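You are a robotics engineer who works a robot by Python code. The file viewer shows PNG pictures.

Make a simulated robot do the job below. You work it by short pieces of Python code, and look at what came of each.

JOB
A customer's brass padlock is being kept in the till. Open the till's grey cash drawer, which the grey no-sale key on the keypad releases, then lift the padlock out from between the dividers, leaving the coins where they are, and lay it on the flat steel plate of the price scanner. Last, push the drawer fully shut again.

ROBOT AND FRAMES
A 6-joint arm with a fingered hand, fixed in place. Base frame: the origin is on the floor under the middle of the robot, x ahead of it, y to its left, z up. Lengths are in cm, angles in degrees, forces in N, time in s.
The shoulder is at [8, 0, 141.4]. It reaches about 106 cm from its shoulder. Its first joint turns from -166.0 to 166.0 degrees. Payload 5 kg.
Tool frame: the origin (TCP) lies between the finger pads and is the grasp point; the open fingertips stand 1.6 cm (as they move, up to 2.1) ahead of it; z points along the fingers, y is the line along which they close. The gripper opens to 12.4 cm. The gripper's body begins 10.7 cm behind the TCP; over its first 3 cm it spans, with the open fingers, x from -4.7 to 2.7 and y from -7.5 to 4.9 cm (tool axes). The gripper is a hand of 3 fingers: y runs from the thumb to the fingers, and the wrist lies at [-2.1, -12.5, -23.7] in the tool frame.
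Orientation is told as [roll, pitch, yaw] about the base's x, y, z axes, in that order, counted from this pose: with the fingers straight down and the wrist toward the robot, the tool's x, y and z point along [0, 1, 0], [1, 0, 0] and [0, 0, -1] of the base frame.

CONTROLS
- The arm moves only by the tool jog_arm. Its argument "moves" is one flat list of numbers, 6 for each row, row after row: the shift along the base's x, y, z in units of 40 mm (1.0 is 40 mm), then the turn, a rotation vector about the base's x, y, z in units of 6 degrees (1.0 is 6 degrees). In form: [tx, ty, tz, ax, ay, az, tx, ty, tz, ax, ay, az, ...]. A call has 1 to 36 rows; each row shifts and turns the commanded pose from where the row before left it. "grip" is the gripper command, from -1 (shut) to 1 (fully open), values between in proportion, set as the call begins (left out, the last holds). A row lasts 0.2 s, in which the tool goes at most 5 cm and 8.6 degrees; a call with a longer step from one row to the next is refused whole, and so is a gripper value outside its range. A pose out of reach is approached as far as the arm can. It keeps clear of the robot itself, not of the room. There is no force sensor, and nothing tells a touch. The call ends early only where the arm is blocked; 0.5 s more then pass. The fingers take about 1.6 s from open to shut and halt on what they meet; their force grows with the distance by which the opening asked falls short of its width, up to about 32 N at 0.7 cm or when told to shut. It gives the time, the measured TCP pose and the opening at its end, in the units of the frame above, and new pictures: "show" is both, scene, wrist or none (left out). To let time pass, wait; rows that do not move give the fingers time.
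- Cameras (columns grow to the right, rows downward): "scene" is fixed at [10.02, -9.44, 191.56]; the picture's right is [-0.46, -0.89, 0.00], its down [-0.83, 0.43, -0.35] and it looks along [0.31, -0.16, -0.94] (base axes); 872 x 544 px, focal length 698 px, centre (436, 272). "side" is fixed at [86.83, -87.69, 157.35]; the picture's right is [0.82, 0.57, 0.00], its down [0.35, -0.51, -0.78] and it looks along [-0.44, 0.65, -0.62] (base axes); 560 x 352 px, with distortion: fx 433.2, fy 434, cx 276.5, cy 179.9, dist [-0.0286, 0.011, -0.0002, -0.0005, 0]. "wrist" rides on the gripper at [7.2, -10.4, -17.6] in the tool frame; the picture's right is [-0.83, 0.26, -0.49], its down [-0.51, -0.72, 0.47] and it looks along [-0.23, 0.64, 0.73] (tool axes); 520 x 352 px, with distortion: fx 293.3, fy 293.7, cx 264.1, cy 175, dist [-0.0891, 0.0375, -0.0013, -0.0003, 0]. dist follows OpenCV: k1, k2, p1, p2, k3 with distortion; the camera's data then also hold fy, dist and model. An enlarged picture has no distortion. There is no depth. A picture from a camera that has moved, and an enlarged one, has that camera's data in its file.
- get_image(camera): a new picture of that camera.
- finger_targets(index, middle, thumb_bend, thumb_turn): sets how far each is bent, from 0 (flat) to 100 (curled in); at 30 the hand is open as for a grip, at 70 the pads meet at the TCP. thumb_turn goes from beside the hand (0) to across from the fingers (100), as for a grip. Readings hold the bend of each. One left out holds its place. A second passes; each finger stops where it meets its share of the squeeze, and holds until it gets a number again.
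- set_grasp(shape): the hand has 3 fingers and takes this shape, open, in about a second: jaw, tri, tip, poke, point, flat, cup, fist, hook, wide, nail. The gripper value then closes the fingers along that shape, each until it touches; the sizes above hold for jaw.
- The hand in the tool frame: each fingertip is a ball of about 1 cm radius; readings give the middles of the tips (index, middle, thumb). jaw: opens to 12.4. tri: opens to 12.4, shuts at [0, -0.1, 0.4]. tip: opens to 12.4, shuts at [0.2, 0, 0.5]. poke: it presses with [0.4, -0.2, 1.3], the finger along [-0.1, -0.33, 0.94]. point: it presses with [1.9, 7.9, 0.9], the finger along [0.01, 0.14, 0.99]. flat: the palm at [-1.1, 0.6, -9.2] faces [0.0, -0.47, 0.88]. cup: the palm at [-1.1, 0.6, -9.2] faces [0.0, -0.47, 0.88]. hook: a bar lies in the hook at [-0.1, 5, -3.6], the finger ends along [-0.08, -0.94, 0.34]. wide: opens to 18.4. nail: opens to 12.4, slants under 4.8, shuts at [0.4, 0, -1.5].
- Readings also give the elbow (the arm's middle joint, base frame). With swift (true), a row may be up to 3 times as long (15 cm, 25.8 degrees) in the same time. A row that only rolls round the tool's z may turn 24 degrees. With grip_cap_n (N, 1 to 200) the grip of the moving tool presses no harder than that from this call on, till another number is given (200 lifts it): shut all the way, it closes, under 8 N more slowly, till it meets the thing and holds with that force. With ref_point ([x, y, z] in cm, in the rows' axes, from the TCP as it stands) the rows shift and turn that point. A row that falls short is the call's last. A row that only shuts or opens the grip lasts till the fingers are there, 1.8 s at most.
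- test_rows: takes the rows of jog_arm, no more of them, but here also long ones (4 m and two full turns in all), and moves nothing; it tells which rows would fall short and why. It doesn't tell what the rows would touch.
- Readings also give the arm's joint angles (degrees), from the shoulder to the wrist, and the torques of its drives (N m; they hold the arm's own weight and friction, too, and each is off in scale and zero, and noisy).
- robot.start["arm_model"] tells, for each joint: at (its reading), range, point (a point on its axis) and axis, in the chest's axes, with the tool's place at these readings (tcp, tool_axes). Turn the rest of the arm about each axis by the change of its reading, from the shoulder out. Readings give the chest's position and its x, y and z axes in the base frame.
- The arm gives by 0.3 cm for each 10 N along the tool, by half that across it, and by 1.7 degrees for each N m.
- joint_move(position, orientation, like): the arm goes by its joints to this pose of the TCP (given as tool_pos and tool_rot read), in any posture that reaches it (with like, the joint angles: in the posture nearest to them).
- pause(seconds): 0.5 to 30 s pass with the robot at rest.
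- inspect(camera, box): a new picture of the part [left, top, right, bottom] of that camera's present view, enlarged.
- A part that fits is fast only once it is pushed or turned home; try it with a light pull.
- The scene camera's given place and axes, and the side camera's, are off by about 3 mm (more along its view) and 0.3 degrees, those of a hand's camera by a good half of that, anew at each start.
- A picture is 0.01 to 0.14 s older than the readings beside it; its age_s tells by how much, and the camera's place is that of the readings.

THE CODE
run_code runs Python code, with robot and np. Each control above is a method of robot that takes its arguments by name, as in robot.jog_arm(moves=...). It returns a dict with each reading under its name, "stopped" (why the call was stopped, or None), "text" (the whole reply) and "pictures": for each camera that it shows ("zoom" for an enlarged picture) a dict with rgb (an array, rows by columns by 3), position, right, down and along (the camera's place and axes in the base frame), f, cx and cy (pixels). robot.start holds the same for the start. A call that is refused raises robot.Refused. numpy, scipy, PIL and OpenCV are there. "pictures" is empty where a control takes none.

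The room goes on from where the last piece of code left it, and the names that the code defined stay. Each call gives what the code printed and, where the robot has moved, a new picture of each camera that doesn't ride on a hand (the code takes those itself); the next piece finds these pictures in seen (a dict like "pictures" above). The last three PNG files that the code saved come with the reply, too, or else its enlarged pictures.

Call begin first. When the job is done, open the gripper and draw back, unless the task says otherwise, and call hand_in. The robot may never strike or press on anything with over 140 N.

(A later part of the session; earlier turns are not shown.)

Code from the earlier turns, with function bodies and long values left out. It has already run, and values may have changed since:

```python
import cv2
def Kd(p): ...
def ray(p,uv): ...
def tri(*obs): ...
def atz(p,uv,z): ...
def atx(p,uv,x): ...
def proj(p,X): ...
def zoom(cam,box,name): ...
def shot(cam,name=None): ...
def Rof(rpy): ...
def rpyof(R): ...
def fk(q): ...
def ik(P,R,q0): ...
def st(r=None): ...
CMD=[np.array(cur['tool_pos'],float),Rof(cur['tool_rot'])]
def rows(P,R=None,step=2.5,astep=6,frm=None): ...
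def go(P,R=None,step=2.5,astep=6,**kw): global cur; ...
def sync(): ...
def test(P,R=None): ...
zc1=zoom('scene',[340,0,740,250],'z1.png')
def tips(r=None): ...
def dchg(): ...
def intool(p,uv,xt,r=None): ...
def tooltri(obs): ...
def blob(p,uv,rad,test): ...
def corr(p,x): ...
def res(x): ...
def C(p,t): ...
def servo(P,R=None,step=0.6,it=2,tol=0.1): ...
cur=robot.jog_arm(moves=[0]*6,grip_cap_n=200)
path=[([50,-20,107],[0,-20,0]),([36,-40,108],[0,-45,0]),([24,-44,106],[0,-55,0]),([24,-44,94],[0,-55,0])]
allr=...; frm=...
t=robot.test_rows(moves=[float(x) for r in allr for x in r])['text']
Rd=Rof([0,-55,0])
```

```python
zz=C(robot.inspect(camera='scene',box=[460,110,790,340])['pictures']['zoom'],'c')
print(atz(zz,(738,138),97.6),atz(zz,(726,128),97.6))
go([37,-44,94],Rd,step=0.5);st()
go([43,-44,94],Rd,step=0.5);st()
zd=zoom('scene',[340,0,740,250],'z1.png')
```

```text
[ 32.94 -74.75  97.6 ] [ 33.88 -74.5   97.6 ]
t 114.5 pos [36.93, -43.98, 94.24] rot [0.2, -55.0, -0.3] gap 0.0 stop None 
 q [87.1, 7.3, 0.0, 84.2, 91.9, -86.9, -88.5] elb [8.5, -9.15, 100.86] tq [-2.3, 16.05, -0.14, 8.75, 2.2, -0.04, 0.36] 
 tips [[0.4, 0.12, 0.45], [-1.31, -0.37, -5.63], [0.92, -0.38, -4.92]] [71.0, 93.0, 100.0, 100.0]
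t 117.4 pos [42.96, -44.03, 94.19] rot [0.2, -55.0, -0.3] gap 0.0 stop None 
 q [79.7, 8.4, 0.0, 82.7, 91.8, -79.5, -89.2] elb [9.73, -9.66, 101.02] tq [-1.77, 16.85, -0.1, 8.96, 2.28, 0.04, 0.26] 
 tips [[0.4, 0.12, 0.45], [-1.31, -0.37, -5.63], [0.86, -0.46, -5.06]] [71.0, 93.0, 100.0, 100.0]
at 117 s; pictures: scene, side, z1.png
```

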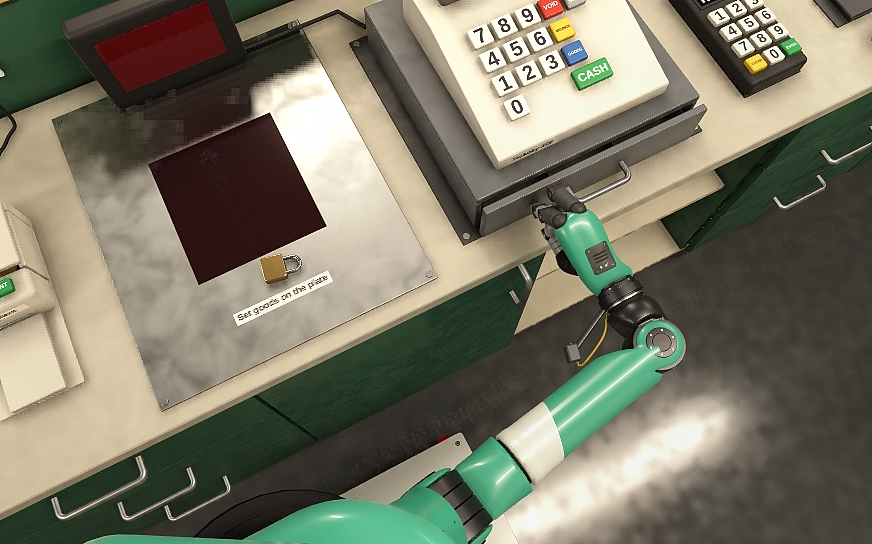

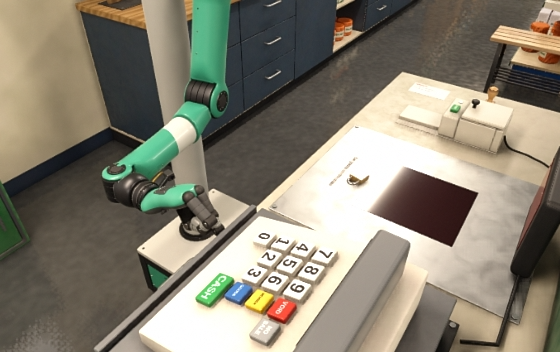

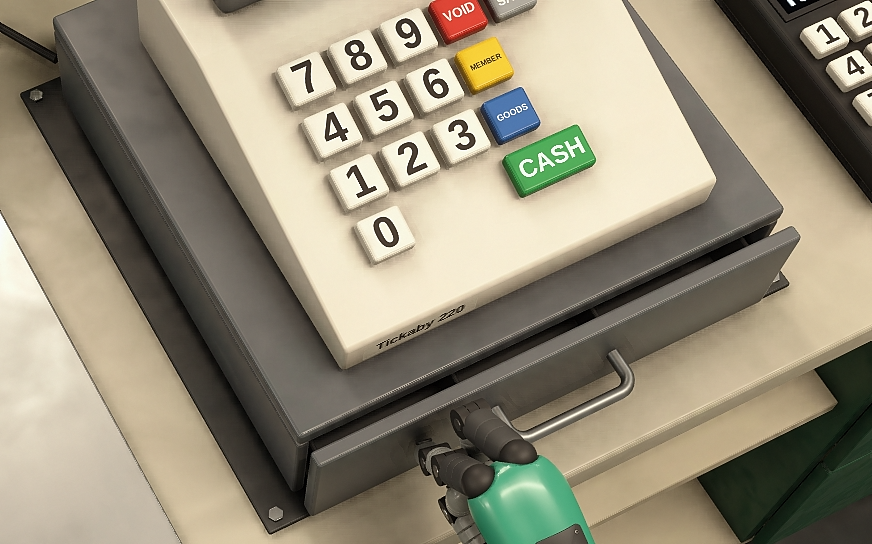

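```python
for x in [43.5,43.8,44.1,44.4]:
    go([x,-44,94],Rd,step=0.25)
    print(x,cur['tool_pos'],cur['tool_rot'],cur['joint torques'],cur['fingertips'][0])
    if cur['joint torques'][0]<-8: break
zd=zoom('scene',[340,0,740,250],'z1.png')
```

```text
43.5 [43.47, -44.08, 94.15] [0.2, -55.0, -0.3] [-2.24, 17.53, -0.41, 9.45, 2.3, -0.05, 0.31] [0.43, 0.21, 0.44]
43.8 [43.78, -44.03, 94.24] [0.2, -55.0, -0.3] [-2.52, 17.74, -0.13, 8.39, 2.21, 0.11, 0.27] [0.39, 0.32, 0.5]
44.1 [43.81, -44.08, 94.31] [0.1, -55.0, -0.3] [-5.06, 16.59, -0.1, 8.07, 1.77, -0.3, 0.34] [0.4, 0.21, 0.39]
44.4 [43.96, -44.15, 94.42] [0.1, -55.0, -0.3] [-7.64, 16.95, -0.17, 8.1, 1.73, -0.17, 0.33] [0.45, 0.11, 0.37]
at 121 s; pictures: scene, side, z1.png
```

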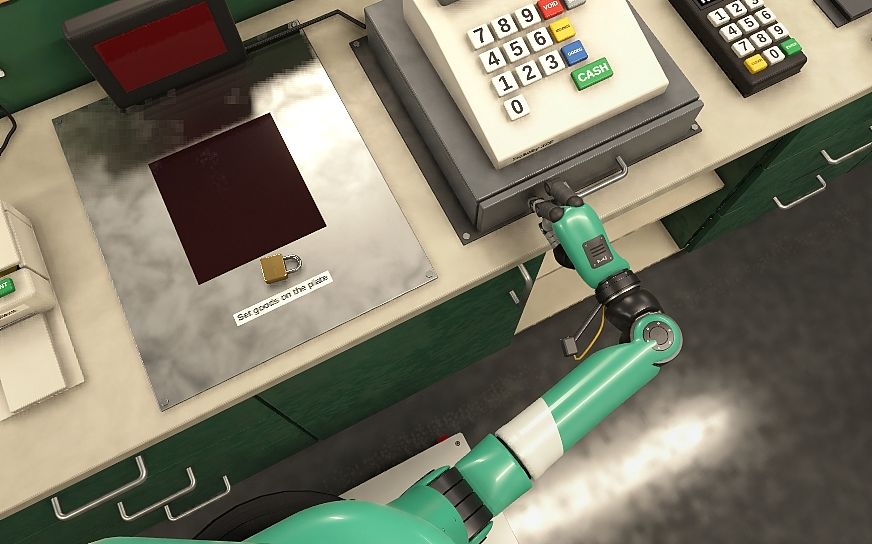

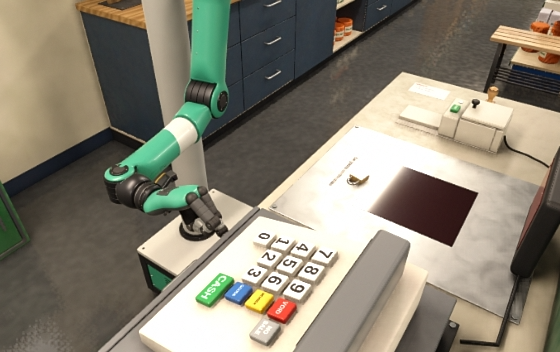

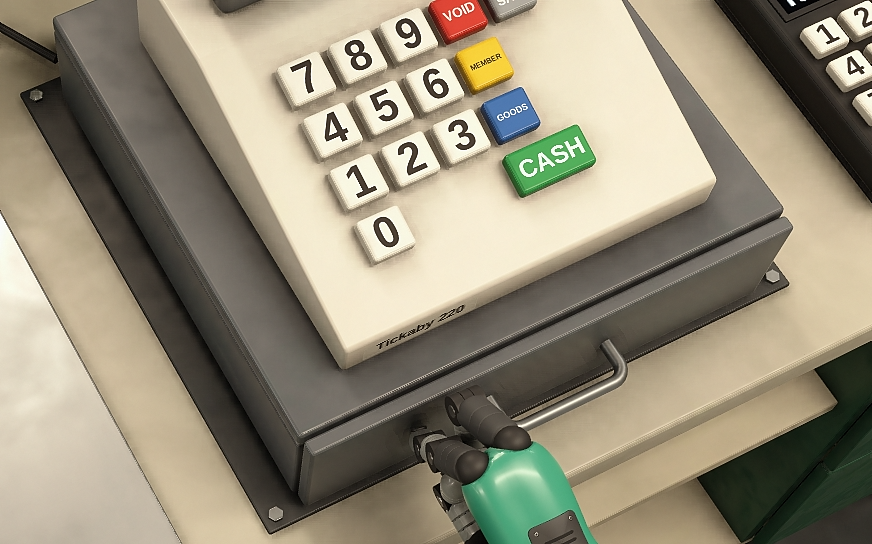

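```python
go([41.5,-44,94],Rd,step=0.3)
cur=robot.pause(seconds=2)
zd=zoom('scene',[340,0,740,250],'z1.png')
def gapdiff(z): 
    a=cv2.cvtColor(z['rgb'],cv2.COLOR_RGB2GRAY).astype(np.float32)[320:400,590:650];b_=cv2.cvtColor(zc1['rgb'],cv2.COLOR_RGB2GRAY).astype(np.float32)[320:400,590:650]
    return cv2.phaseCorrelate(a,b_)
print(gapdiff(zd));st()
```

```text
((-0.00677968291785902, 0.025726108876725107), 1.0115747606257597)
t 124.9 pos [41.41, -44.05, 94.28] rot [0.1, -55.0, -0.3] gap 0.0 stop None 
 q [81.6, 8.0, 0.0, 83.1, 91.9, -81.4, -89.0] elb [9.11, -9.52, 100.4] tq [-1.71, 17.15, -0.11, 8.81, 2.12, -0.1, 0.34] 
 tips [[0.48, 0.15, 0.47], [-1.31, -0.37, -5.63], [0.92, -0.41, -4.97]] [71.0, 93.0, 100.0, 100.0]
at 125 s; pictures: scene, side, z1.png
```

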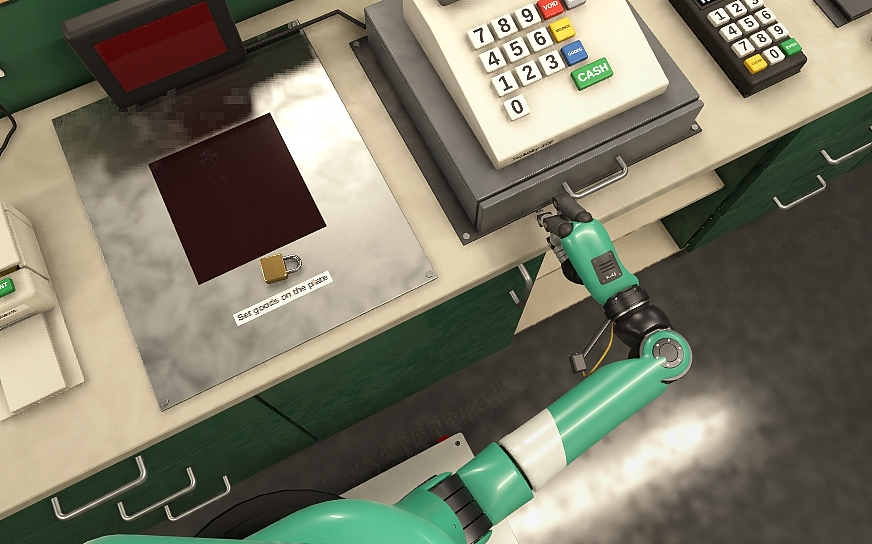

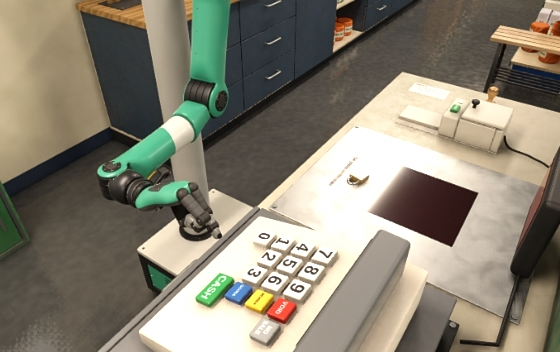

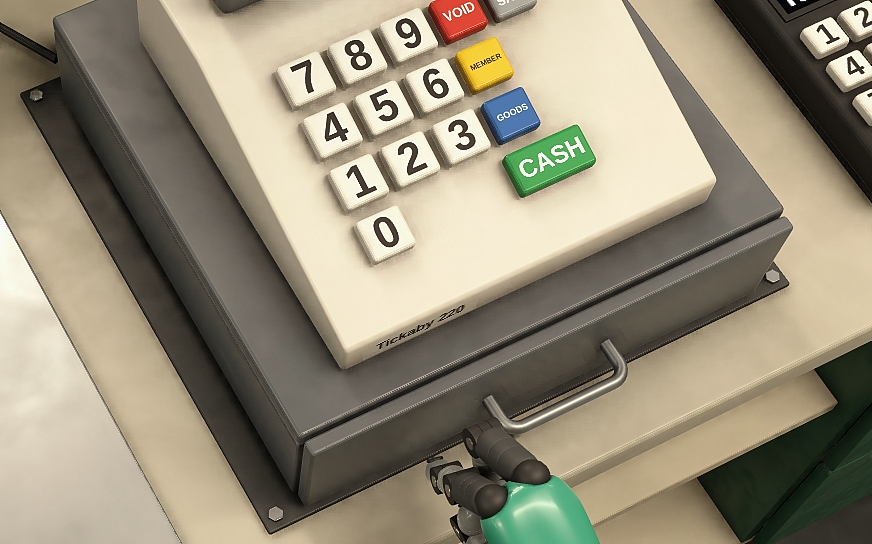

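```python
go([30,-44,97],Rd,step=2)
go([28,-46,112],[0,-45,0],step=2.5)
cur=robot.set_grasp(shape='jaw')
cur=robot.jog_arm(moves=[0]*6,grip=1)
cur=robot.pause(seconds=3);st()
zd=zoom('scene',[340,0,740,250],'z1.png');print(gapdiff(zd))
zoom('scene',[190,200,380,340],'z2.png');
```

```text
t 132.8 pos [27.75, -46.16, 112.06] rot [0.3, -45.2, -0.2] gap 11.63 stop None 
 q [96.9, 16.9, 0.0, 107.0, 87.2, -100.0, -56.7] elb [6.08, -15.84, 102.75] tq [-1.8, 19.25, -0.08, 7.18, 1.76, 0.91, 0.34] 
 tips [[0.87, 7.09, 0.42], [-1.46, 7.09, 0.5], [0.0, -7.16, 0.21]] [30.0, 30.0, 35.0, 97.0]
((-0.06316748013281881, 0.11648697271787967), 0.6099985472361247)
at 133 s; pictures: scene, side, z1.png, z2.png
```

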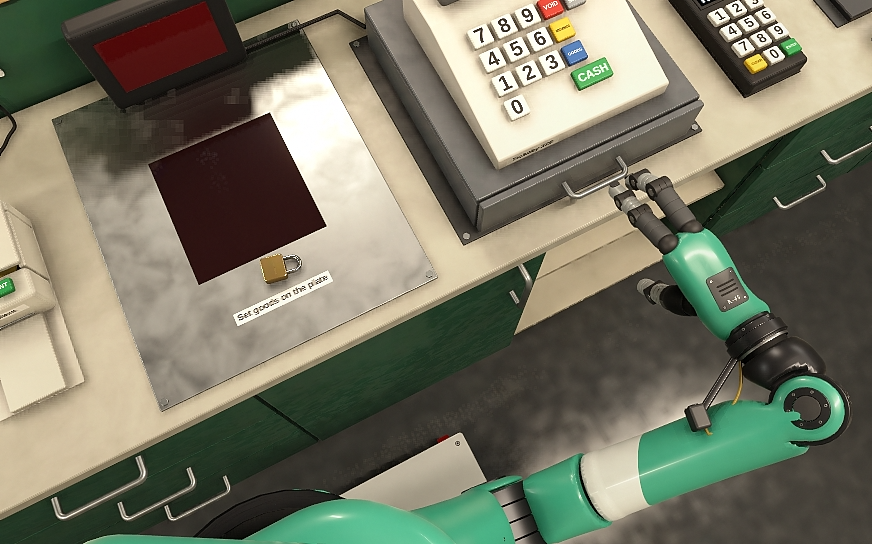

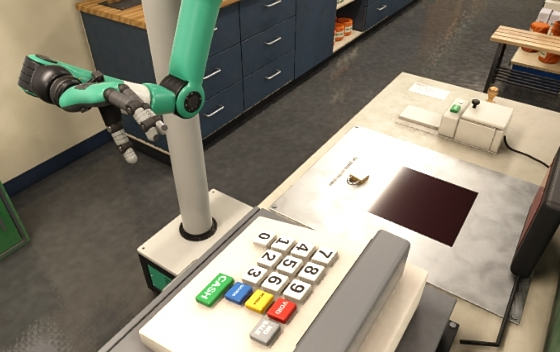

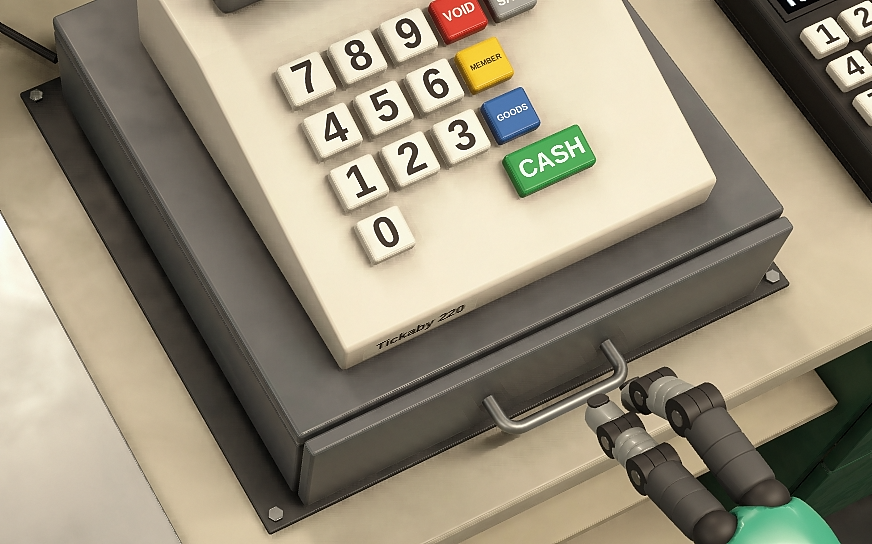

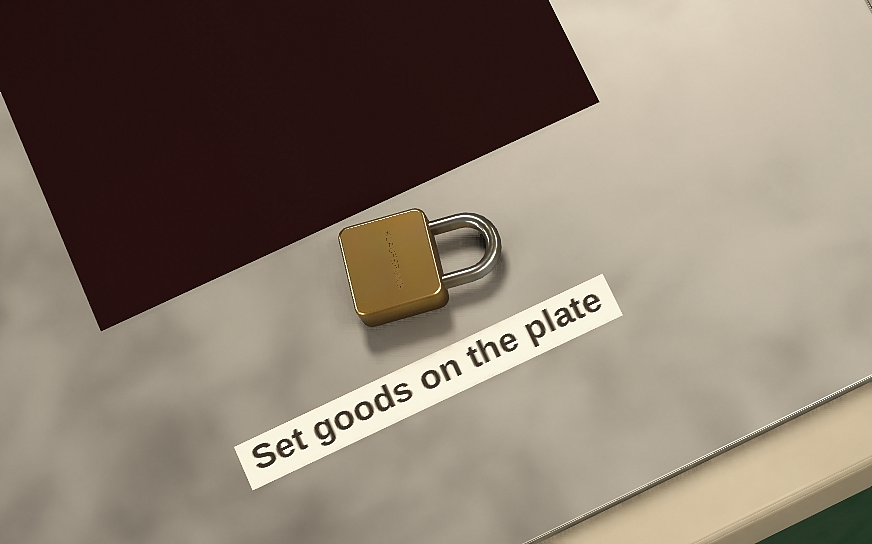

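Request:
hand_in()

```text
Handed in.
```

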